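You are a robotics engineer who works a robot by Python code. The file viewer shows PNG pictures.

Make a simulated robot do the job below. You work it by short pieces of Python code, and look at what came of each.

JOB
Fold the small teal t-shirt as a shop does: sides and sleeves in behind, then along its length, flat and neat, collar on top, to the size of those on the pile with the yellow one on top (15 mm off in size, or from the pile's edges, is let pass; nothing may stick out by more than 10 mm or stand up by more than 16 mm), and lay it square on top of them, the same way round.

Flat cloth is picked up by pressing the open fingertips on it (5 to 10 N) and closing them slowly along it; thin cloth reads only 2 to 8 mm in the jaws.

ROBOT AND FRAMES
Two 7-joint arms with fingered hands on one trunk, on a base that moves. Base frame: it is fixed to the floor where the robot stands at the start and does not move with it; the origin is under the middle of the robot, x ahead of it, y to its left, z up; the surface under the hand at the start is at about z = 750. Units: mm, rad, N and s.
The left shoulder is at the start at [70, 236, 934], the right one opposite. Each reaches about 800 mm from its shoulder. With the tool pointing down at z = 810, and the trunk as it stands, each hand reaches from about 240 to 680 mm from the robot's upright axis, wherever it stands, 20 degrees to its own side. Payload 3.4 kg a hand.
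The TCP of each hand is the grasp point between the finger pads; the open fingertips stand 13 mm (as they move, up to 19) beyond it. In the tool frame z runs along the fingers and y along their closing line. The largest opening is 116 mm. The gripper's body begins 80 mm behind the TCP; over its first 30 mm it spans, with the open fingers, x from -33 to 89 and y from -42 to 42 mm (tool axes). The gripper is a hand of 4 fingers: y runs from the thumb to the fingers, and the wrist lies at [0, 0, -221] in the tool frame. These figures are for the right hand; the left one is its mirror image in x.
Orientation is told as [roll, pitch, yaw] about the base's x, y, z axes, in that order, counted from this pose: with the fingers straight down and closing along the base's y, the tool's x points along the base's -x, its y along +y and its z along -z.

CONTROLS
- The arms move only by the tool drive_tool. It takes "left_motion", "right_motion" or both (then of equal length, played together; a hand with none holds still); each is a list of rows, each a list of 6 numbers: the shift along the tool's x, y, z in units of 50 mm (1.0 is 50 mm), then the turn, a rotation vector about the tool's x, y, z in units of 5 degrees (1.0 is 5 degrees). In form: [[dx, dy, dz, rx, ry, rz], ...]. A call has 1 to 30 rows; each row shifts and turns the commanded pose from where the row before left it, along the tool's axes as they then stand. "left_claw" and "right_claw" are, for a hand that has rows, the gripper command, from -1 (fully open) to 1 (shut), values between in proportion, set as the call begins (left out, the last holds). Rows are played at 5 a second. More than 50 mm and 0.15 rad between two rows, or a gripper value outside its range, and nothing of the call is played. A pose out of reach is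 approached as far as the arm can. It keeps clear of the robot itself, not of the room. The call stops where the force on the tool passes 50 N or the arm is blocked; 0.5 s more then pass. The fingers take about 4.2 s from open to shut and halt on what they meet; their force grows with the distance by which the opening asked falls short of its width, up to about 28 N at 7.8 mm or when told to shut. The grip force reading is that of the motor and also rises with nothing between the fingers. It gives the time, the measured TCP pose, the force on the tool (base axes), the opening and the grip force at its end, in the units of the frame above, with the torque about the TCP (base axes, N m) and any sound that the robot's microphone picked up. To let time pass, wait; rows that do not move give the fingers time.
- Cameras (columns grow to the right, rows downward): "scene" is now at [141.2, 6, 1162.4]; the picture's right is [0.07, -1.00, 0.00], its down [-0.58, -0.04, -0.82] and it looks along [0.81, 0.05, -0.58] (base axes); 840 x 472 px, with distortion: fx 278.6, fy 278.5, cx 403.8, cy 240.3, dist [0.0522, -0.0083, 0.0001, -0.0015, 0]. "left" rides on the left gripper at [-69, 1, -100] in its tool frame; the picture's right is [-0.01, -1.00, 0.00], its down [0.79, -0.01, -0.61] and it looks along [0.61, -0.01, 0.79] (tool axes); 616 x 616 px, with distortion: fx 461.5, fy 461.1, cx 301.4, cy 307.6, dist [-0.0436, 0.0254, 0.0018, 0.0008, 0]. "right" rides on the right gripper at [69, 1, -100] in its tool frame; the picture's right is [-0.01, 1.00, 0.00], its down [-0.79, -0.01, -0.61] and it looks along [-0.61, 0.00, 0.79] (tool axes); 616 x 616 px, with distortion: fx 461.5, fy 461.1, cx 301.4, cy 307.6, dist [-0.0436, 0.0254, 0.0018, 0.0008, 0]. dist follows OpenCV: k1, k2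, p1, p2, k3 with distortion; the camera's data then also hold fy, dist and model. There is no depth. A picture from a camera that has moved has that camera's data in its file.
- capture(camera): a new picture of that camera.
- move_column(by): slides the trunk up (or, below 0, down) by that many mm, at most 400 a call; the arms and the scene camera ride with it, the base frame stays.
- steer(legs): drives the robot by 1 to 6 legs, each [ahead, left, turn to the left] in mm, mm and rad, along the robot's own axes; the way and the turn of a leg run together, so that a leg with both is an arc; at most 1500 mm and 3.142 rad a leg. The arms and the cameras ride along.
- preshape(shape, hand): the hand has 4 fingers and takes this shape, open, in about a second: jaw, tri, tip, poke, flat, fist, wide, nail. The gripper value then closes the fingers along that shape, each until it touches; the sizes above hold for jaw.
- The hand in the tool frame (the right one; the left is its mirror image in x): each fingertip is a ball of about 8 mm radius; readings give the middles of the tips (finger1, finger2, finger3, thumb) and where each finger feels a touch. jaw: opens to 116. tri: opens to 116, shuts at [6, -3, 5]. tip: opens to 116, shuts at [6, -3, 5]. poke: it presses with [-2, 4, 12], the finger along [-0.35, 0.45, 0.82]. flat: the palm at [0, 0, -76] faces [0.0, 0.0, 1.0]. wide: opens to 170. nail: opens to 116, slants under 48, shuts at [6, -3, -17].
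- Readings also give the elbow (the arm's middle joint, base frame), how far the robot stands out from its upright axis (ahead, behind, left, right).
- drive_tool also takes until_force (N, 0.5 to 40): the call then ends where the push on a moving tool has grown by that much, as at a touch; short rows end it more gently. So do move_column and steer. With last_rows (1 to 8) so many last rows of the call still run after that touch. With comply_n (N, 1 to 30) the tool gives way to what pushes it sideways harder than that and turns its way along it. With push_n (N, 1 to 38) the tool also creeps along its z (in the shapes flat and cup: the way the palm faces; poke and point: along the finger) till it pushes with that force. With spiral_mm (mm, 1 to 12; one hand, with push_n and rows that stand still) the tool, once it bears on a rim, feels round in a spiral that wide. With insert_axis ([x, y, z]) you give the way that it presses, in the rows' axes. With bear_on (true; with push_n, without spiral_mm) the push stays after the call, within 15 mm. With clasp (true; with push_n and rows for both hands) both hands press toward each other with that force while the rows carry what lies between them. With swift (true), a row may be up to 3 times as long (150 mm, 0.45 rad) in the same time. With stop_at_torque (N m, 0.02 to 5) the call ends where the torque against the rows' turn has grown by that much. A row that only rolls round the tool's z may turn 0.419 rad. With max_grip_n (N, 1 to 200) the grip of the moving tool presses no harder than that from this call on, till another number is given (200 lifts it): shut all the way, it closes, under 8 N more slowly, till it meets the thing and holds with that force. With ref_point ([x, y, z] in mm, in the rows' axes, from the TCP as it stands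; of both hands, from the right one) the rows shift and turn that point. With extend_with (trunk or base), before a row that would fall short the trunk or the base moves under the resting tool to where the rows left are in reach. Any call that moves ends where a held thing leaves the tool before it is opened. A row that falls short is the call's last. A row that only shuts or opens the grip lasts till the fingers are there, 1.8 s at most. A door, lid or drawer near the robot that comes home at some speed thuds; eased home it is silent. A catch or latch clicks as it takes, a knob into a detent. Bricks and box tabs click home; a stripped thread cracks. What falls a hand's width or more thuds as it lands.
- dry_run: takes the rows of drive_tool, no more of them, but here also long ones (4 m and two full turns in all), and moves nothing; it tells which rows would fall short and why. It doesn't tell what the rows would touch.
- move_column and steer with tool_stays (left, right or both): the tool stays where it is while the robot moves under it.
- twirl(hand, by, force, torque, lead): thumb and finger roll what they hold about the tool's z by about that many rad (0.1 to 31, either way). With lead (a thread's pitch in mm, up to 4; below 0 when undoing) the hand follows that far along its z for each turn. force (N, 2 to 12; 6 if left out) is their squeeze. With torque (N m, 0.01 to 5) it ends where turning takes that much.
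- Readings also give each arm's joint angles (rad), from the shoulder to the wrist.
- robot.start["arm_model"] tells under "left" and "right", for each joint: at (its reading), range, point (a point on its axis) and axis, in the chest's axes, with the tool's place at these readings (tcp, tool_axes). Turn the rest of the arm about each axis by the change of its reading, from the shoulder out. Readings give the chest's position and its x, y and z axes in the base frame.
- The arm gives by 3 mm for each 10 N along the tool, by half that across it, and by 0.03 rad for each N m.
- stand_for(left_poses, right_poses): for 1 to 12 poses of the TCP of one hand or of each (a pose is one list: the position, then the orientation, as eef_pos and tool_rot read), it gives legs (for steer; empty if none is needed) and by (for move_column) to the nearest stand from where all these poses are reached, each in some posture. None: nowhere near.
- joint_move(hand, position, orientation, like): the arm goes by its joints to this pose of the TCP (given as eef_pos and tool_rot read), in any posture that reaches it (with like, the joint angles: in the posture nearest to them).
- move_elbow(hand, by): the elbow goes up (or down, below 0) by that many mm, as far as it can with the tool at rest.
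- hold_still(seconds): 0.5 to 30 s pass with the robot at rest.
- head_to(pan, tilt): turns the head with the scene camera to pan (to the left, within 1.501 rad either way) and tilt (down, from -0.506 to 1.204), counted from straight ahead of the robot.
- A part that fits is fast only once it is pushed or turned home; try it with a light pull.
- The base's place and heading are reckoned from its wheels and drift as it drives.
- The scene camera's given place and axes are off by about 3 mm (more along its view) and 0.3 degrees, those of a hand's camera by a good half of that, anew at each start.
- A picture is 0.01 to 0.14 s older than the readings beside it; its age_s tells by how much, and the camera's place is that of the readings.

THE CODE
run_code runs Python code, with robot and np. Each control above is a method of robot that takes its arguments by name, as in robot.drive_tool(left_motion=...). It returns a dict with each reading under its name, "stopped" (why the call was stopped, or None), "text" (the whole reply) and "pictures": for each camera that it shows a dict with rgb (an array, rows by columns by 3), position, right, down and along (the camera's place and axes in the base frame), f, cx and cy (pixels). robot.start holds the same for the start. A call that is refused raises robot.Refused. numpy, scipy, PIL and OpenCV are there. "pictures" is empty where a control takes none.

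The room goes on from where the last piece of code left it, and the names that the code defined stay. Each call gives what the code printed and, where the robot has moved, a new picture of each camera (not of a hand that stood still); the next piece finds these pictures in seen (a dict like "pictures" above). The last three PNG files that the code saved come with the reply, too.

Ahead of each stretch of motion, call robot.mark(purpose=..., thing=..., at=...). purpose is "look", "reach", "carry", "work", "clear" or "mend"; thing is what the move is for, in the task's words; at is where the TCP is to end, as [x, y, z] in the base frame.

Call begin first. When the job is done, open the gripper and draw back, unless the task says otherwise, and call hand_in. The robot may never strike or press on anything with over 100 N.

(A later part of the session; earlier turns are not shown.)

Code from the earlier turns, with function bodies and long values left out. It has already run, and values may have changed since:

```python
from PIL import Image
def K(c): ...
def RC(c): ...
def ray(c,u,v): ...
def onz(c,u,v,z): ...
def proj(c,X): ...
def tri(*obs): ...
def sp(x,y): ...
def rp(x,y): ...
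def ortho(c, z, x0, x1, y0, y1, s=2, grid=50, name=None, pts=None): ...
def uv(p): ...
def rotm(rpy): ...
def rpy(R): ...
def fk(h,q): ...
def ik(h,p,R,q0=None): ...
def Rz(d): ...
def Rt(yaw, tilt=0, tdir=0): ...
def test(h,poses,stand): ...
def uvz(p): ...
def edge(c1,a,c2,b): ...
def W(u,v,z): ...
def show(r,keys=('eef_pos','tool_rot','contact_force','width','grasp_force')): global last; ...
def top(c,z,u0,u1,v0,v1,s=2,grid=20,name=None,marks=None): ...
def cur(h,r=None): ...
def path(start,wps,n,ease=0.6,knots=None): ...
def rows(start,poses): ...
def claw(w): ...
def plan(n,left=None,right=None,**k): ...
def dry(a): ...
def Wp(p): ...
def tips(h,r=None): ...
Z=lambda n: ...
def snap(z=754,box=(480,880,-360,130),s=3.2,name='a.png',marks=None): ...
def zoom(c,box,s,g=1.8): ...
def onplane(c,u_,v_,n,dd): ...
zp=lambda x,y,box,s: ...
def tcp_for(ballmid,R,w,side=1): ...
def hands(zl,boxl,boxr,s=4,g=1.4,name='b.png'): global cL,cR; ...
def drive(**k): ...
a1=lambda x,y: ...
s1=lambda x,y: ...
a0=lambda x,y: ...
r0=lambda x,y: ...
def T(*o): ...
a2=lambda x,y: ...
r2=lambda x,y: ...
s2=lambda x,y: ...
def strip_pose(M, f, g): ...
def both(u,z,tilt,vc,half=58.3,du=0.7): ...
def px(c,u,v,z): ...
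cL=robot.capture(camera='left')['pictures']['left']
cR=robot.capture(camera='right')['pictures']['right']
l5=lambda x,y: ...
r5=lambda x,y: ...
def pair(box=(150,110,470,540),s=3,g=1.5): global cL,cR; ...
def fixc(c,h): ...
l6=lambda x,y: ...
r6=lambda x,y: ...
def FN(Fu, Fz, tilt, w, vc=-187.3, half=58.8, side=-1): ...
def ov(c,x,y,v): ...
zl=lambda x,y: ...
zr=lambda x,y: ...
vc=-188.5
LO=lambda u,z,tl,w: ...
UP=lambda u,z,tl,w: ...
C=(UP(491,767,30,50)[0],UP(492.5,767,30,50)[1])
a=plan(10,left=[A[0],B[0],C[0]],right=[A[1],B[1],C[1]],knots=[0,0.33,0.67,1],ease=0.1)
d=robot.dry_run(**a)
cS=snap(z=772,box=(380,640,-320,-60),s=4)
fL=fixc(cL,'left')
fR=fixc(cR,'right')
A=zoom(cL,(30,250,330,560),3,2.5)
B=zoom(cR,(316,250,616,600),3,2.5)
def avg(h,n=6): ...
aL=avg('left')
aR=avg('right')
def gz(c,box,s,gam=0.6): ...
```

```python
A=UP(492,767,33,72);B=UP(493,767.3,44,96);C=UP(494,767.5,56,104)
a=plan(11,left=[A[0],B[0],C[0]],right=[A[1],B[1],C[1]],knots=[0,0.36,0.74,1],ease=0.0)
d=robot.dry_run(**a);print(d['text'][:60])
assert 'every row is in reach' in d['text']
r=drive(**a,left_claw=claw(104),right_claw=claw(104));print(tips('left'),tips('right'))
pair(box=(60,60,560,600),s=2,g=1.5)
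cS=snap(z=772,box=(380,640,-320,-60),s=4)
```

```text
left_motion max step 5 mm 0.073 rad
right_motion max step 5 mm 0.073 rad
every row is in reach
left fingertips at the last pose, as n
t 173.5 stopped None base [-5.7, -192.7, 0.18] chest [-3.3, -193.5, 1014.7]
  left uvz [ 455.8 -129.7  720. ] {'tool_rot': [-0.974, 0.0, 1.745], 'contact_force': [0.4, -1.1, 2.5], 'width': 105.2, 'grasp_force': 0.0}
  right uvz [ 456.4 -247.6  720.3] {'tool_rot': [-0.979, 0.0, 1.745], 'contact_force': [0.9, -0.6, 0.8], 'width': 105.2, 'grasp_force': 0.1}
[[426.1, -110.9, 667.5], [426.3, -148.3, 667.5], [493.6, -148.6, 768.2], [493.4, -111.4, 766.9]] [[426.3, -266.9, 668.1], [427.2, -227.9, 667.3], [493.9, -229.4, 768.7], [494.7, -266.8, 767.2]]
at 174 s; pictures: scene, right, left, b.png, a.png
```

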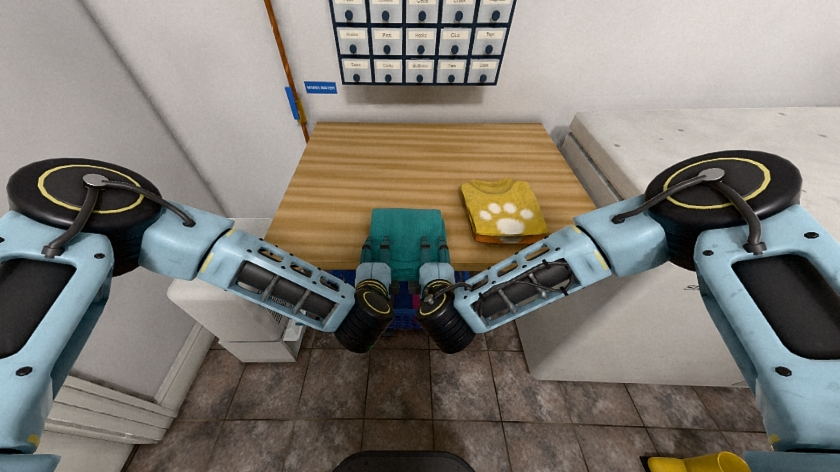

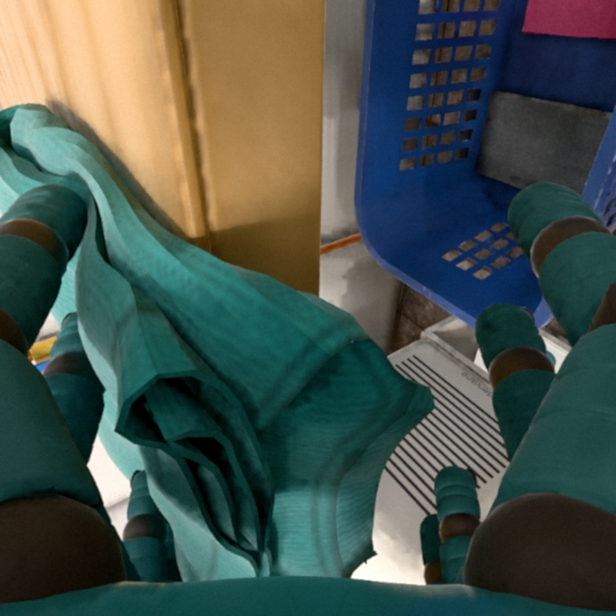

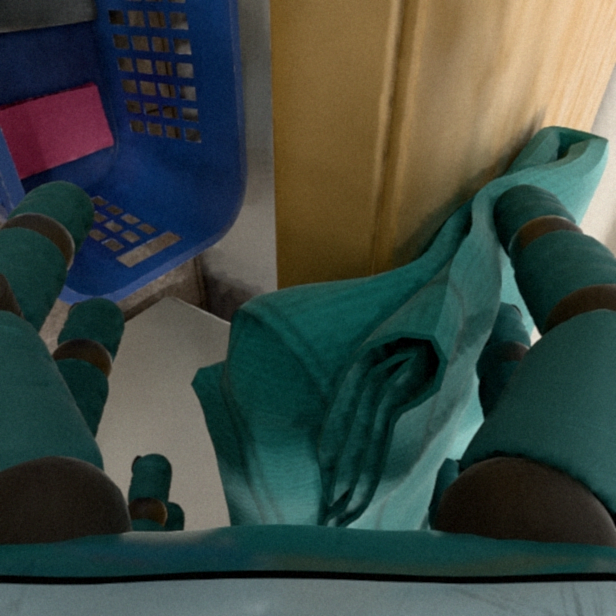

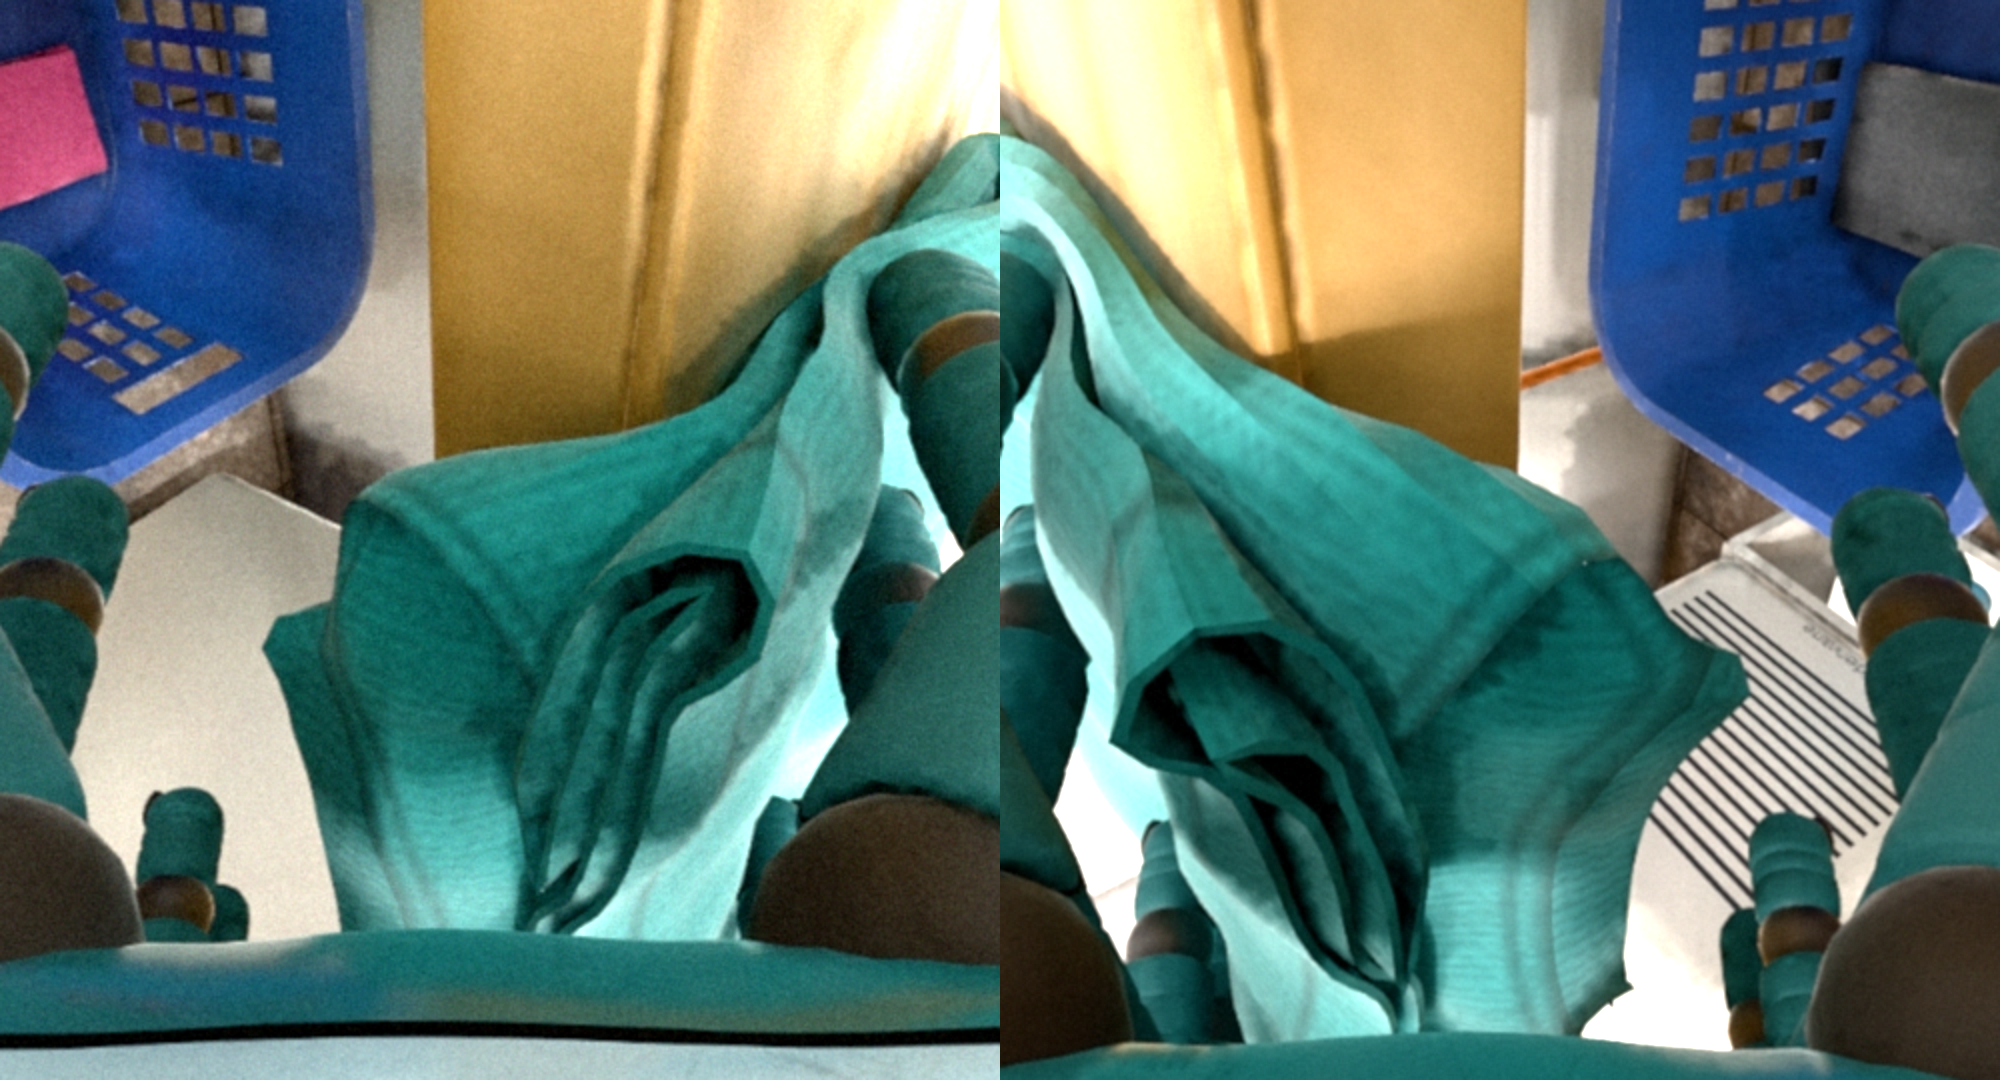

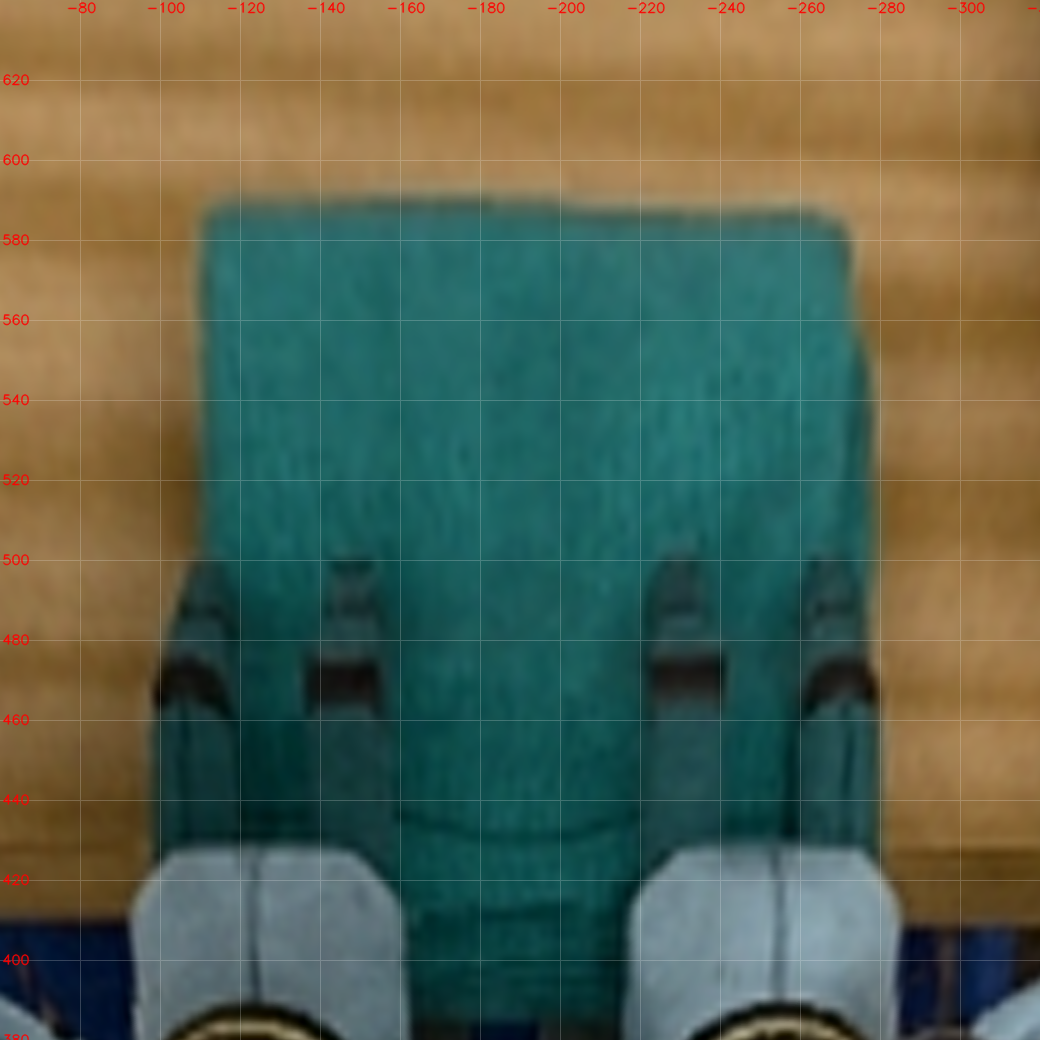

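```python
fL=fixc(cL,'left');fR=fixc(cR,'right')
print('L collar pt',T((fL,*zl(265,648)),(fR,*zr(1630,988))))
for n,p,v in(('L shoulder',(358,497),-108),('L hem',(765,600),-110),('L hem2',(700,545),-107),('L hem3',(600,590),-117)): print(n,ov(fL,*zl(*p),v))
for n,p,v in(('R collar pt',(1748,690),-239),('R shoulder',(1590,520),-270),('R hem',(1115,745),-262),('R hem2',(1230,622),-268),('R hem3',(1340,680),-258)): print(n,ov(fR,*zr(*p),v))
print('hem mid',T((fL,*zl(545,895)),(fR,*zr(1395,985))))
# top silhouettes
for p in[(835,640),(860,550),(880,470),(880,400)]: print('L top',[ov(fL,*zl(*p),v).tolist() for v in(-115,-130)])
for p in[(1085,660),(1050,570),(1035,490),(1035,420)]: print('R top',[ov(fR,*zr(*p),v).tolist() for v in(-262,-247)])
```

```text
L collar pt (array([ 424.3, -144.9,  712.1]), [0.7, 0.7])
L shoulder [ 419.1 -108.   735. ]
L hem [ 428.5 -110.   767.4]
L hem2 [ 428.3 -107.   761.7]
L hem3 [ 429.5 -117.   753.4]
R collar pt [ 412.7 -239.   715.9]
R shoulder [ 416.1 -270.   737.5]
R hem [ 422.9 -262.   775. ]
R hem2 [ 423.7 -268.   764.8]
R hem3 [ 422.7 -258.   757.5]
hem mid (array([ 433.6, -177.1,  751. ]), [1.1, 1.1])
L top [[433.1, -115.0, 772.8], [449.9, -130.0, 771.7]]
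L top [[445.8, -115.0, 771.4], [466.1, -130.0, 769.9]]
L top [[459.9, -115.0, 769.6], [484.1, -130.0, 767.7]]
L top [[474.1, -115.0, 766.1], [502.3, -130.0, 763.1]]
R top [[432.5, -262.0, 774.6], [448.9, -247.0, 774.2]]
R top [[445.0, -262.0, 774.2], [465.1, -247.0, 773.7]]
R top [[458.2, -262.0, 772.5], [482.0, -247.0, 771.6]]
R top [[471.7, -262.0, 769.5], [499.2, -247.0, 767.7]]
at 174 s; pictures: none, as the robot has not moved
```

```python
vc=-189.5
P=[LO(430,681,57,114),LO(451,683,58,116),LO(448,696,58,116),LO(435,714,58,116)]
a=plan(10,left=[p[0] for p in P],right=[p[1] for p in P],knots=[0,0.25,0.55,0.73,1],ease=0.1)
d=robot.dry_run(**a);print(d['text'][:60])
assert 'every row is in reach' in d['text']
robot.mark(purpose='reach',thing='small teal t-shirt',at=Wp(LO(433,750,58,42)[0][0]))
r=drive(**a,left_claw=-1,right_claw=-1);print(tips('left'),tips('right'))
S=[(0.33,430.5),(0.66,431),(1,433)]
P=[LO(u,714+36*s,58,116-74*s) for s,u in S]
a=plan(12,left=[p[0] for p in P],right=[p[1] for p in P],knots=[0]+[s for s,_ in S],ease=0.0)
d=robot.dry_run(**a);print(d['text'][:60])
assert 'every row is in reach' in d['text']
r=drive(**a,left_claw=claw(42),right_claw=claw(42));print(tips('left'),tips('right'))
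pair(box=(20,100,596,600),s=2,g=1.8)
cS=snap(z=772,box=(380,640,-320,-60),s=4)
```

```text
left_motion max step 9 mm 0.008 rad
right_motion max step 9 mm 0.006 rad
every row is in reach
left fingertips at the last pose, as n
t 176.1 stopped None base [-5.7, -192.7, 0.18] chest [-3.1, -193.5, 1014.7]
  left uvz [ 466.7 -130.7  772.2] {'tool_rot': [-1.016, 0.0, 1.744], 'contact_force': [0.8, -0.3, -0.3], 'width': 115.6, 'grasp_force': 0.1}
  right uvz [ 466.1 -248.6  771.5] {'tool_rot': [-1.007, 0.0, 1.747], 'contact_force': [0.7, -0.2, -1.0], 'width': 114.0, 'grasp_force': 0.1}
[[436.7, -111.5, 713.3], [435.9, -150.5, 713.3], [504.7, -150.4, 826.2], [505.6, -112.3, 825.8]] [[433.5, -267.1, 714.2], [435.0, -230.6, 713.0], [505.0, -229.7, 825.7], [504.2, -267.2, 825.3]]
left_motion max step 4 mm 0.001 rad
right_motion max step 4 mm 0.001 rad
every row is in reach
left fingertips at the last pose, as n
t 179.5 stopped None base [-5.7, -192.7, 0.18] chest [-3.2, -193.5, 1013.8]
  left uvz [ 443.6 -130.6  777.3] {'tool_rot': [-1.007, 0.0, 1.743], 'contact_force': [0.7, -0.8, 0.1], 'width': 41.2, 'grasp_force': 0.1}
  right uvz [ 444.7 -248.4  777.7] {'tool_rot': [-1.014, 0.002, 1.747], 'contact_force': [1.0, 0.3, -1.2], 'width': 42.0, 'grasp_force': 0.0}
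[[432.2, -111.7, 750.7], [432.5, -150.0, 750.3], [462.8, -149.6, 799.5], [463.2, -111.1, 798.9]] [[433.7, -267.2, 750.1], [434.1, -229.0, 750.3], [464.6, -229.0, 799.4], [463.5, -267.6, 799.7]]
at 182 s; pictures: scene, right, left, a.png
```

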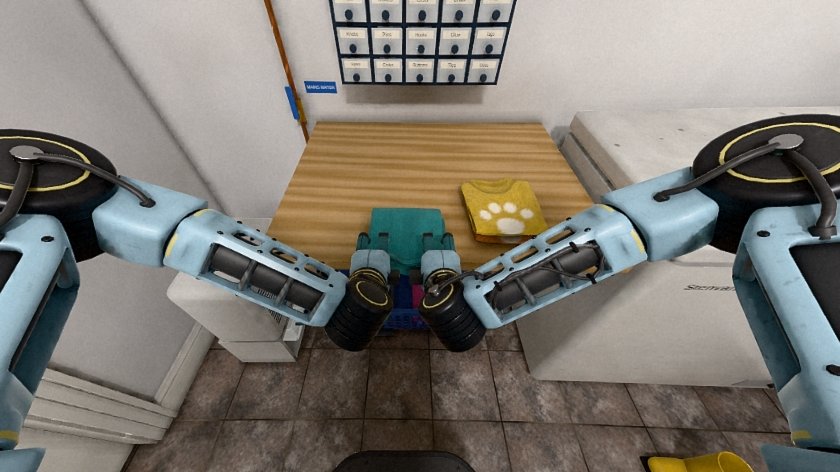

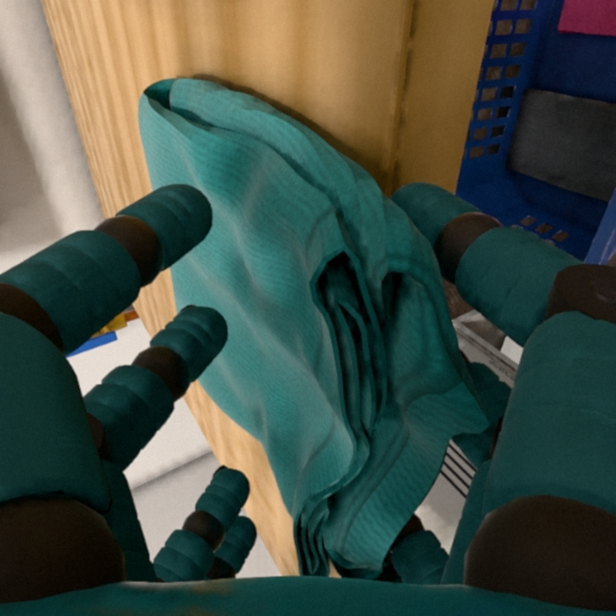

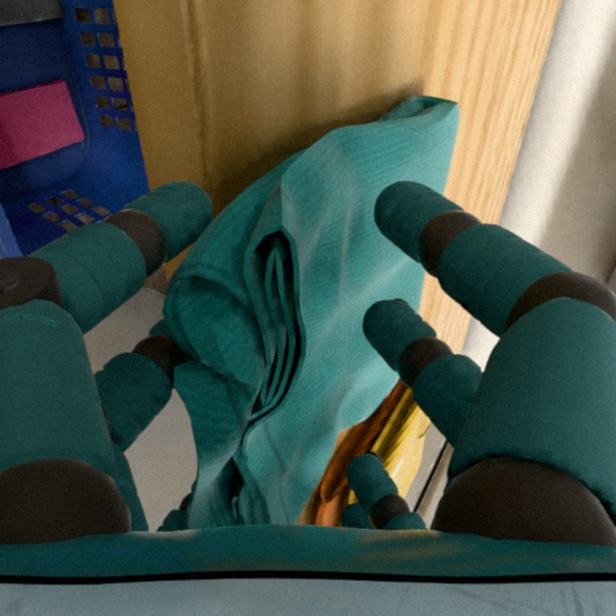

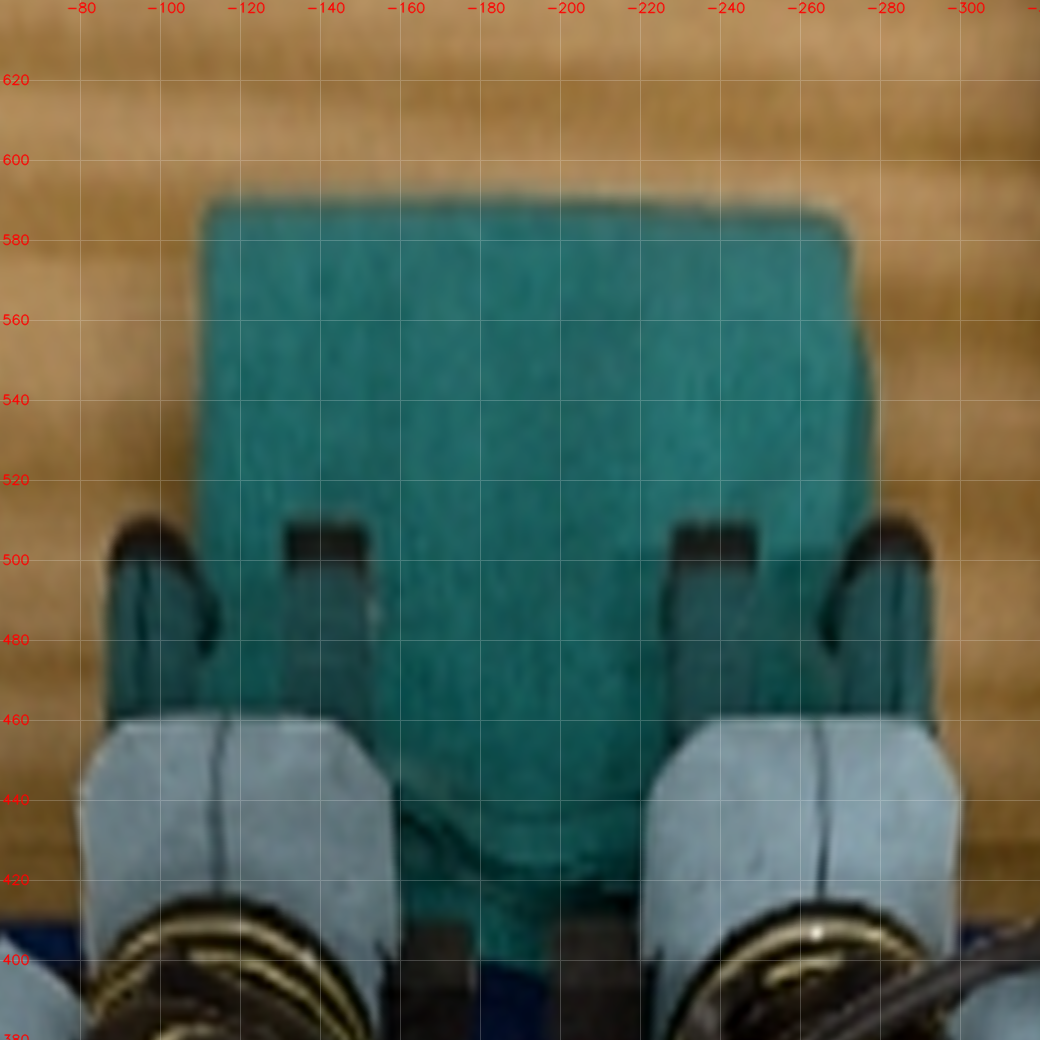

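```python
aL=avg('left',4);aR=avg('right',4)
Image.fromarray(np.hstack([gz(aL,(100,150,350,560),4,0.7),gz(aR,(270,170,520,580),4,0.7)])).save('b.png')
fL=fixc(aL,'left');fR=fixc(aR,'right')
for n,p,v in(('L hem',(283,228),-110),('L hem b',(258,245),-112),('L sh',(170,300),-112),('L tab',(174,378),-148),('L hem in',(300,350),-150),('L hem in2',(250,420),-170)): print(n,ov(fL,*p,v))
for n,p,v in(('R hem',(342,250),-268),('R sh',(392,273),-270),('R tab',(488,425),-239),('R hem in',(355,450),-215)): print(n,ov(fR,*p,v))
```

```text
L hem [ 437.  -110.   780.3]
L hem b [ 430.3 -112.   778. ]
L sh [ 404.9 -112.   776.2]
L tab [ 413.4 -148.   761.8]
L hem in [ 442.1 -150.   782.5]
L hem in2 [ 426.9 -170.   774.9]
R hem [ 426.2 -268.   778.5]
R sh [ 411.7 -270.   777.8]
R tab [ 391.4 -239.   764.7]
R hem in [ 414.1 -215.   780.1]
at 187 s; pictures: b.png
```

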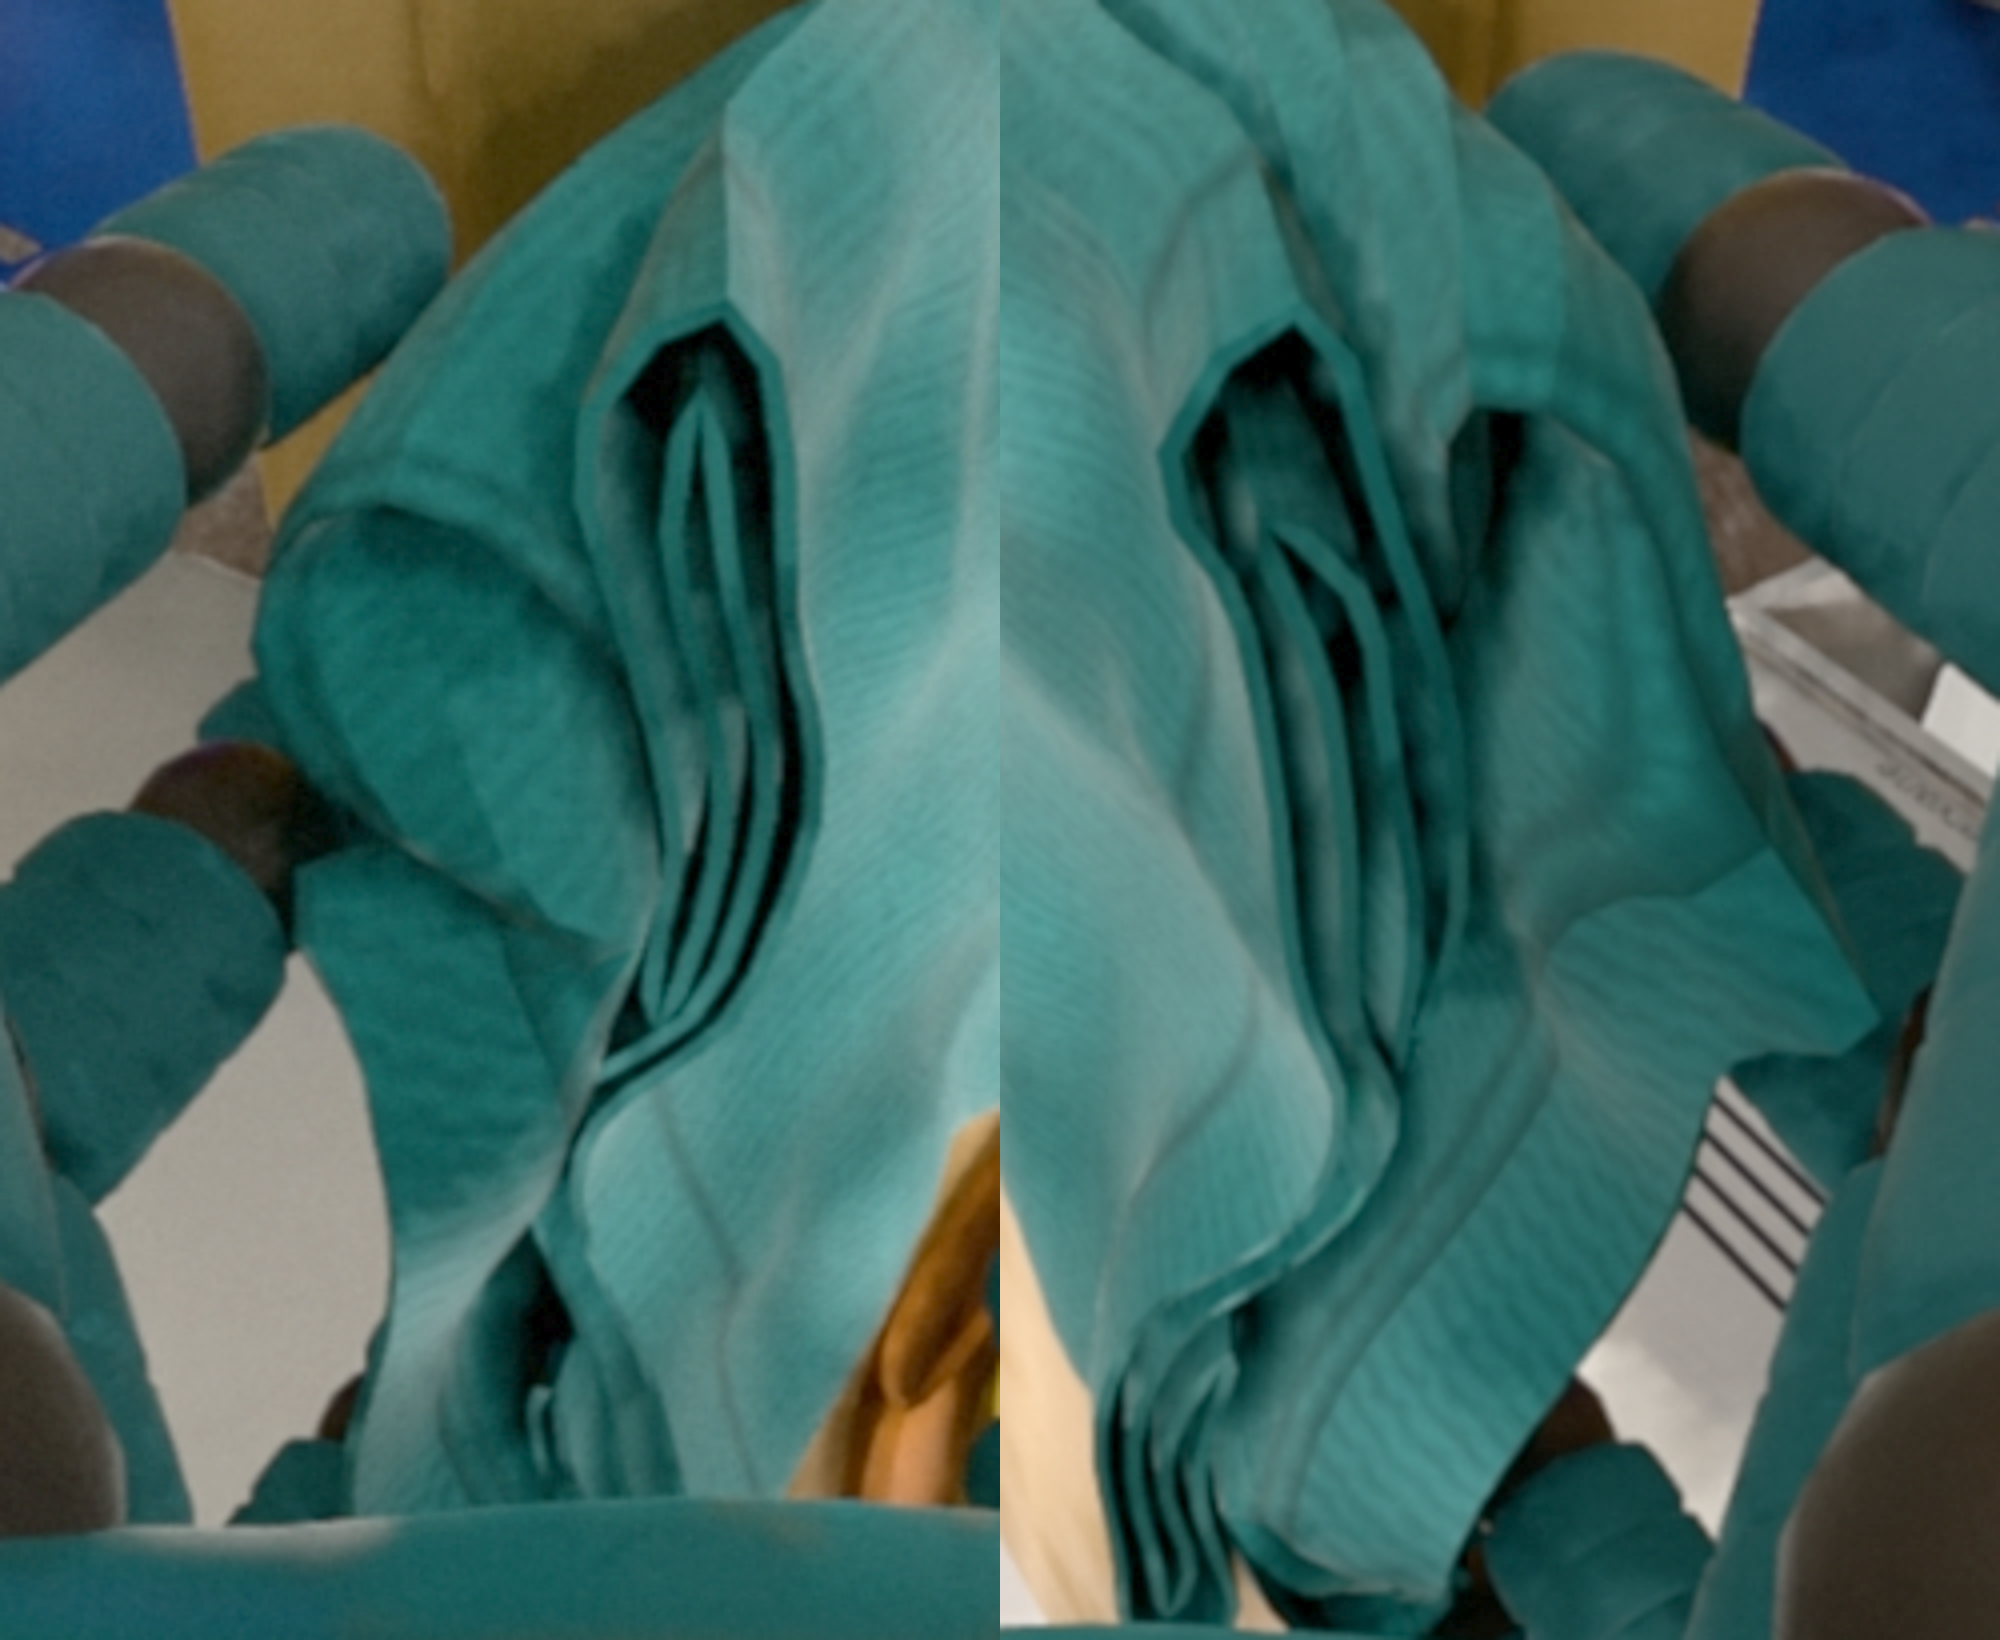

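```python
a=plan(4,left=[LO(417,749,58,42)[0]])
robot.mark(purpose='mend',thing='small teal t-shirt',at=Wp(LO(417,749,58,42)[0][0]))
r=drive(**a);print(tips('left'),tips('right'))
aL=avg('left',2);aR=avg('right',2)
Image.fromarray(np.hstack([gz(aL,(100,150,350,560),3,0.7),gz(aR,(270,170,520,580),3,0.7)])).save('b.png')
```

```text
left_motion max step 5 mm 0.002 rad
t 188.6 stopped None base [-5.7, -192.7, 0.18] chest [-3.3, -193.5, 1013.8]
  left uvz [ 428.2 -130.6  776.3] {'tool_rot': [-1.014, 0.0, 1.744], 'contact_force': [1.3, 0.1, 0.4], 'width': 41.2, 'grasp_force': 0.1}
  right uvz [ 444.5 -248.4  777.1] {'tool_rot': [-1.014, 0.002, 1.747], 'contact_force': [0.9, 0.0, -1.1], 'width': 42.0, 'grasp_force': 0.1}
[[417.0, -111.7, 749.6], [417.4, -150.0, 749.2], [447.3, -149.6, 798.7], [447.7, -111.1, 798.0]] [[433.5, -267.1, 749.5], [433.9, -228.9, 749.7], [464.4, -229.0, 798.8], [463.3, -267.6, 799.1]]
at 189 s; pictures: scene, left, b.png
```

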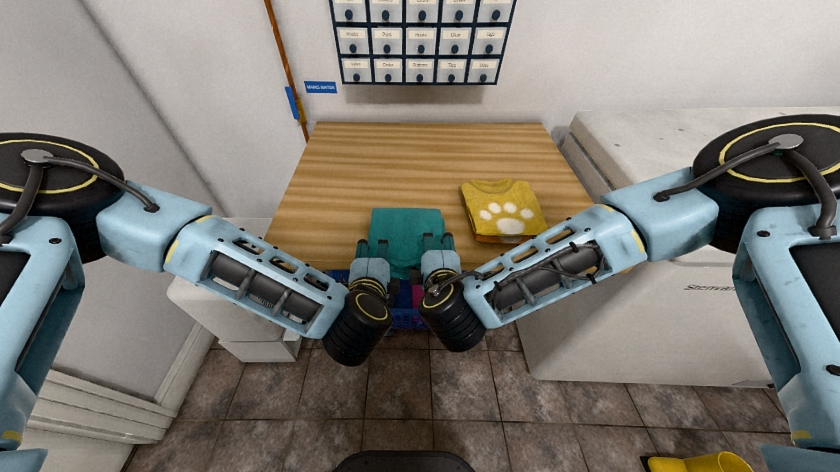

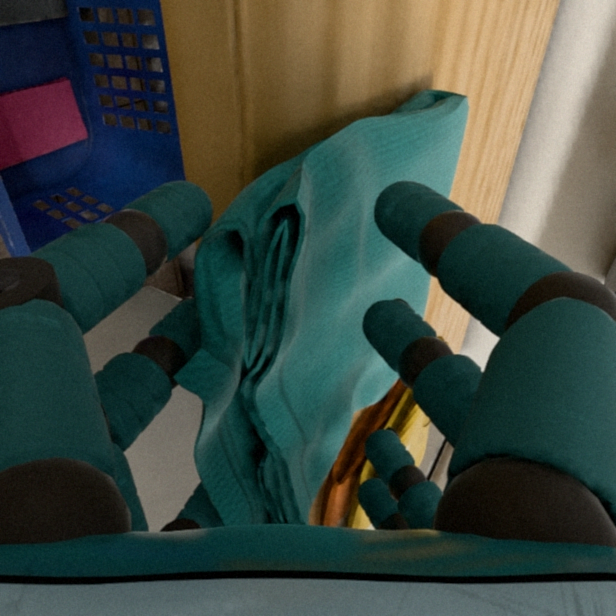

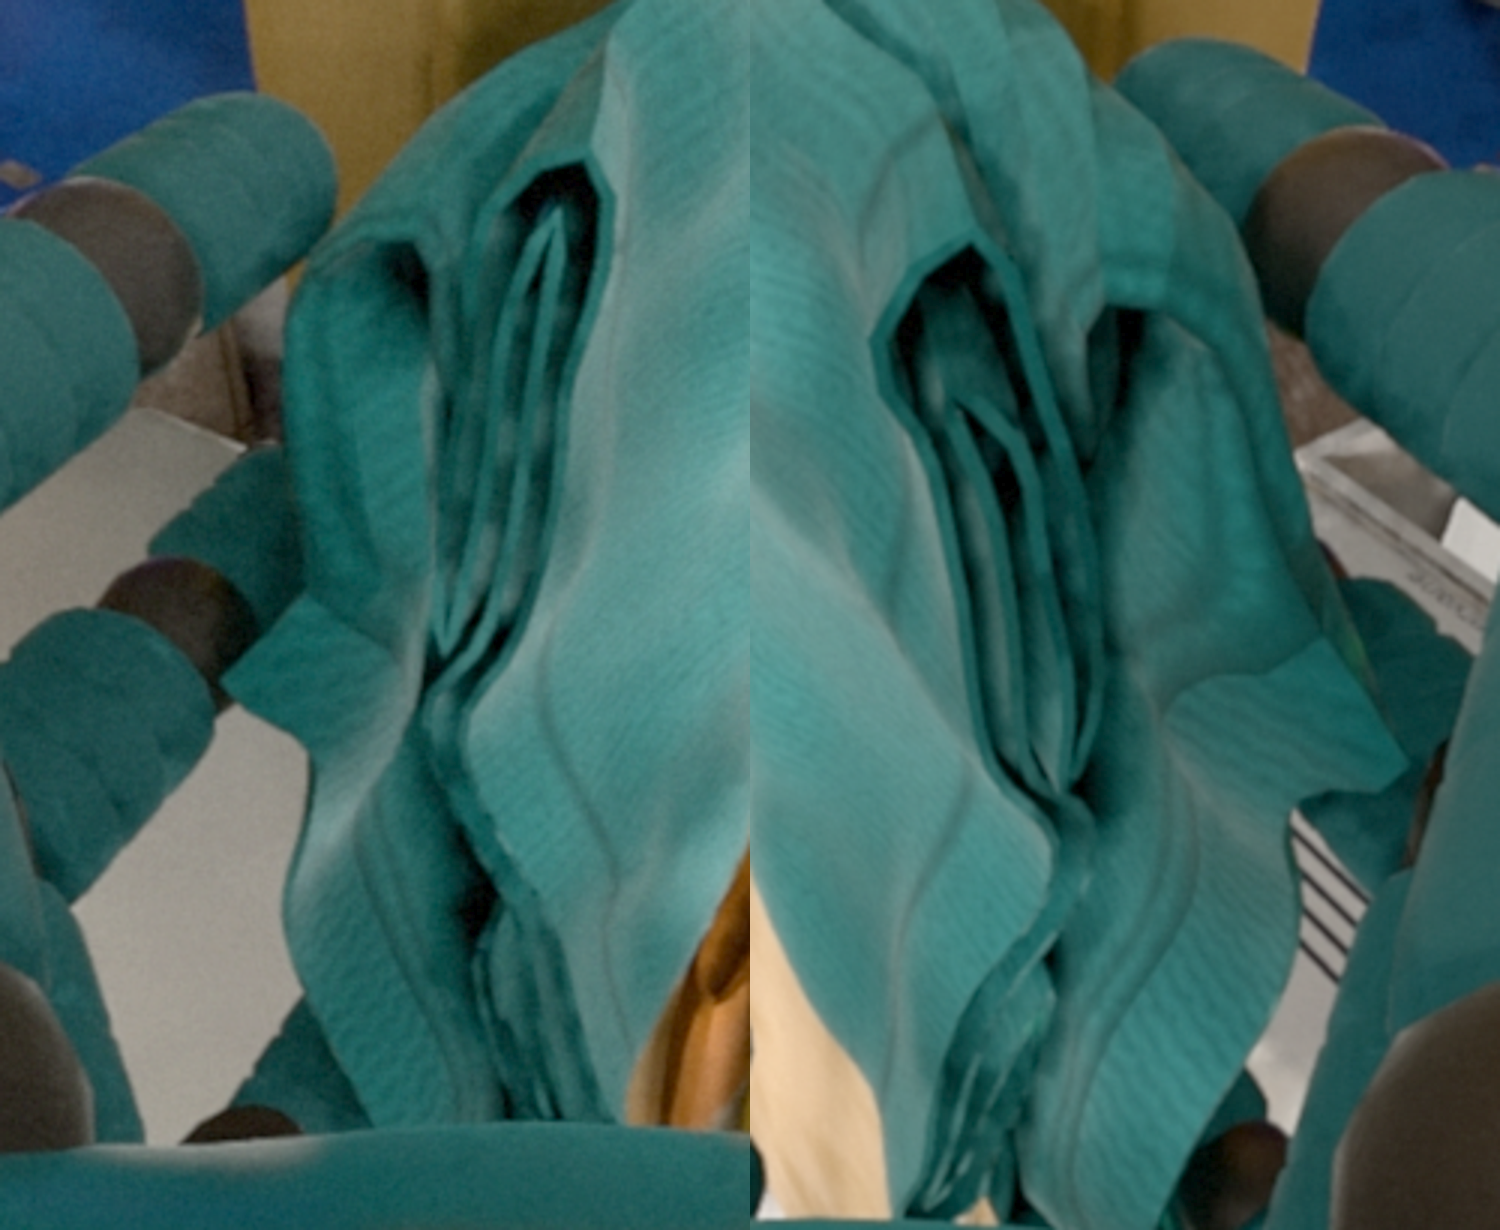

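```python
a=plan(5,left=[LO(422,757,59,42)[0],LO(430,758,59,42)[0],LO(435,754,59,42)[0]],right=[LO(434,752,58.5,42)[1],LO(434.5,753,59,42)[1],LO(435,753.5,59,42)[1]],knots=[0,0.4,0.72,1],ease=0.2)
d=robot.dry_run(**a);print(d['text'][:60])
assert 'every row is in reach' in d['text']
robot.mark(purpose='reach',thing='small teal t-shirt',at=Wp(LO(436,756,59,8)[0][0]))
r=drive(**a);print(tips('left'),tips('right'))
aL=avg('left',2);aR=avg('right',2)
Image.fromarray(np.hstack([gz(aL,(100,150,350,560),3,0.7),gz(aR,(270,170,520,580),3,0.7)])).save('b.png')
```

```text
left_motion max step 5 mm 0.008 rad
right_motion max step 1 mm 0.006 rad
every row is in reach
left fingertips at the last pose, as n
t 190.0 stopped None base [-5.7, -192.7, 0.18] chest [-3.3, -193.5, 1014.7]
  left uvz [ 445.6 -130.6  781.7] {'tool_rot': [-1.031, 0.0, 1.751], 'contact_force': [0.2, -1.0, 1.1], 'width': 41.2, 'grasp_force': 0.0}
  right uvz [ 445.4 -248.2  780.8] {'tool_rot': [-1.028, 0.002, 1.747], 'contact_force': [0.4, 0.0, -1.1], 'width': 42.0, 'grasp_force': 0.1}
[[434.7, -111.7, 754.8], [435.3, -150.0, 754.5], [464.4, -149.4, 804.4], [464.5, -110.9, 803.7]] [[434.7, -267.0, 753.1], [435.2, -228.8, 753.3], [464.9, -228.8, 802.8], [463.8, -267.4, 803.0]]
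at 190 s; pictures: scene, right, left, b.png
```

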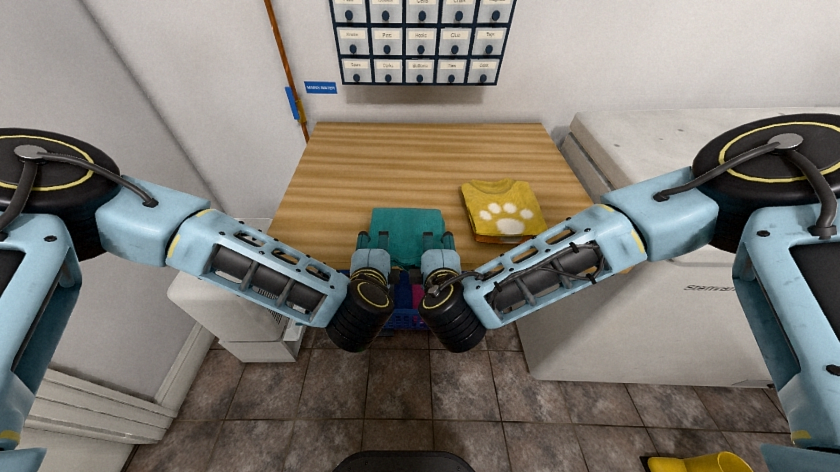

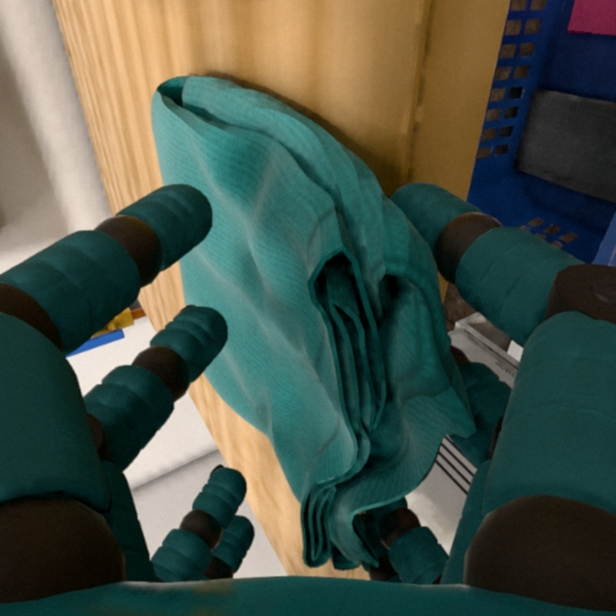

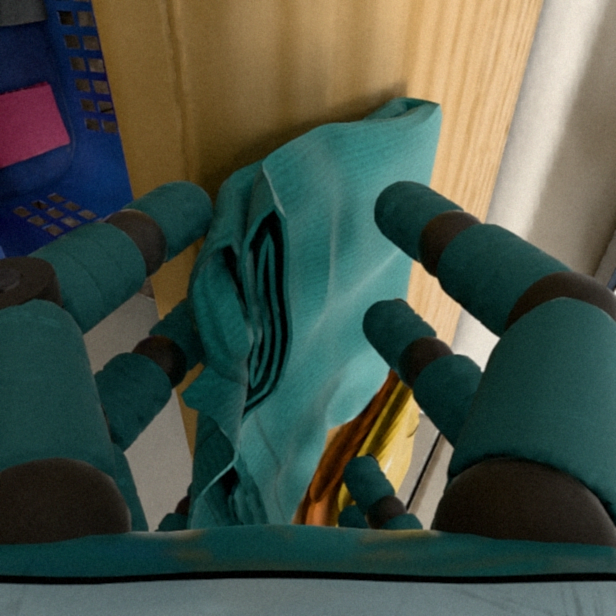

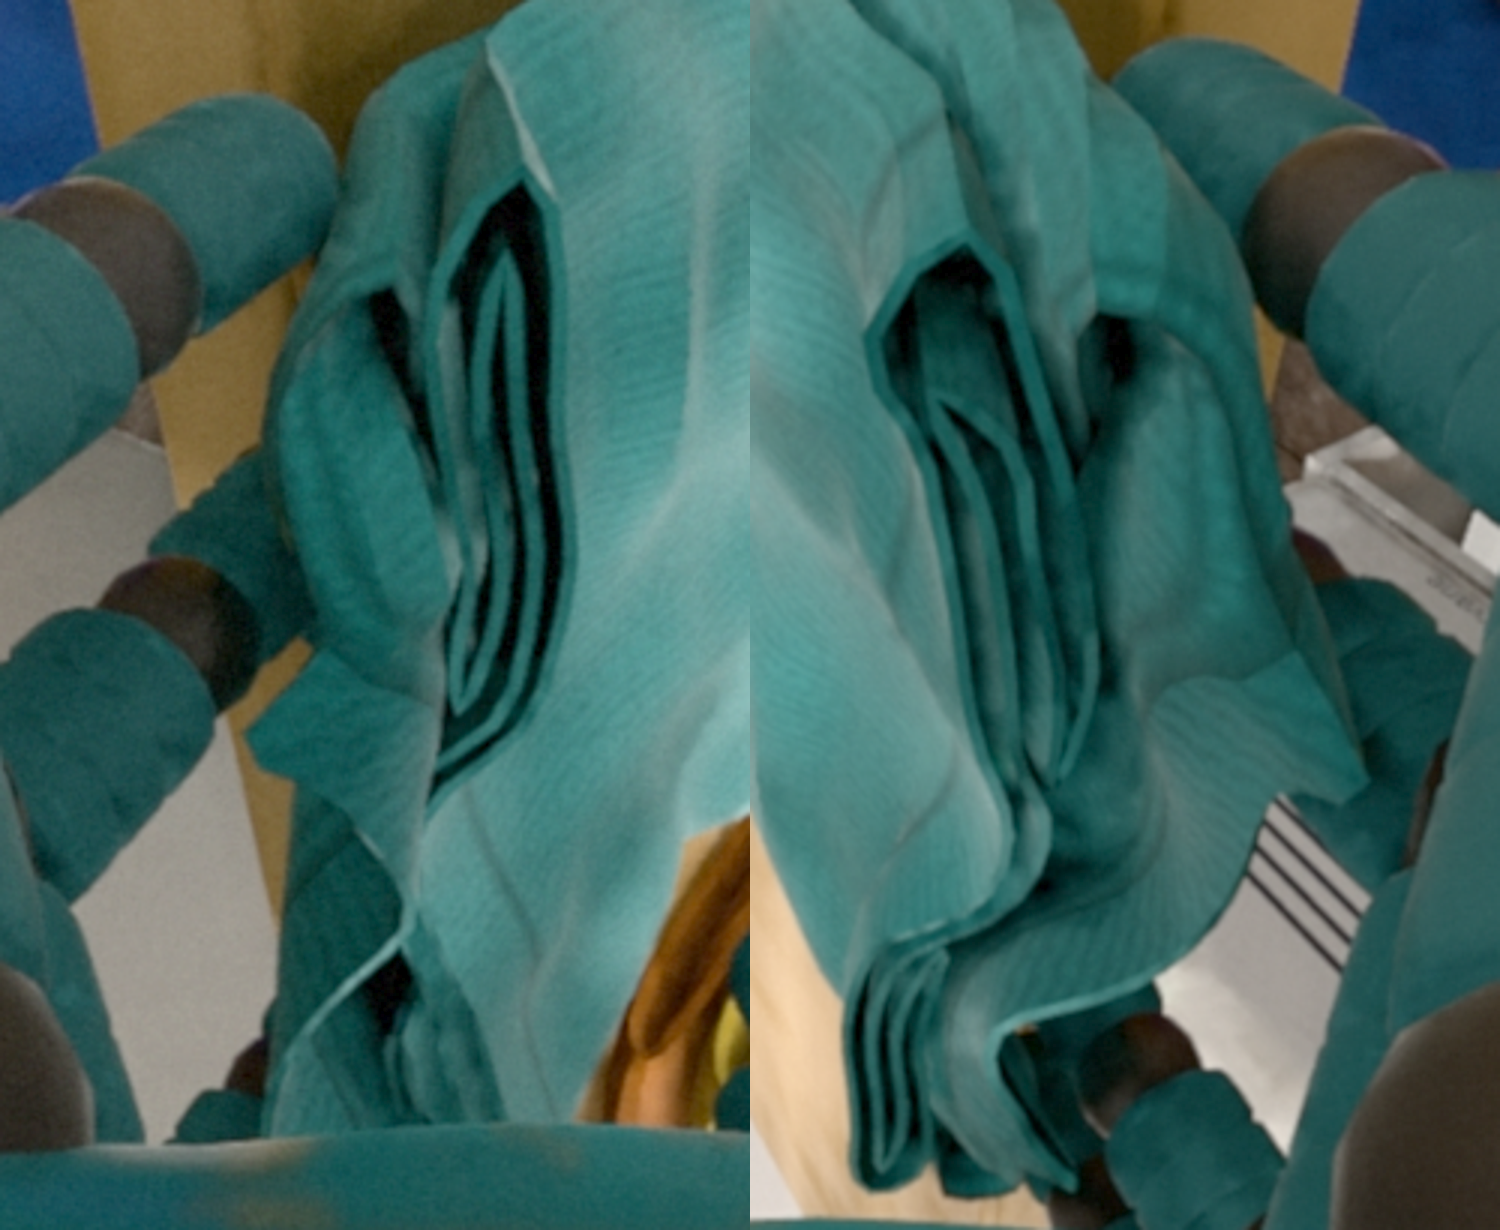

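```python
fL=fixc(aL,'left');fR=fixc(aR,'right')
l3=lambda x,y:(100+x/3,150+y/3);r3=lambda x,y:(270+(x-750)/3,170+y/3)
print('L tab',T((fL,*l3(250,735)),(fR,*r3(1075,1185))))
print('L hem corner',T((fL,*l3(522,175)),(fR,*r3(870,1190))))
print('L shoulder',T((fL,*l3(385,285)),(fR,*r3(965,1195))))
for n,p,v in(('L hem in',(575,500),-145),('L hem in2',(545,700),-160),('L hem in3',(440,800),-172)): print(n,ov(fL,*l3(*p),v))
for n,p,v in(('R hem',(965,235),-268),('R sh',(1120,312),-270),('R tab',(1365,780),-239),('R hem in',(960,650),-229),('R hem in',(1005,850),-205)): print(n,ov(fR,*r3(*p),v))
cS=snap(z=778,box=(380,640,-320,-60),s=4)
```

```text
L tab (array([ 410.3, -145.7,  772.4]), [1.0, 1.0])
L hem corner (array([ 436.5, -104.7,  783.2]), [0.1, 0.1])
L shoulder (array([ 427.4, -112. ,  775.1]), [1.8, 1.8])
L hem in [ 450.6 -145.   780. ]
L hem in2 [ 438.3 -160.   784. ]
L hem in3 [ 431.  -172.   776.1]
R hem [ 427.5 -268.   781.9]
R sh [ 412.1 -270.   781.2]
R tab [ 392.9 -239.   771.2]
R hem in [ 424.8 -229.   782. ]
R hem in [ 419.6 -205.   779.2]
at 190 s; pictures: a.png
```

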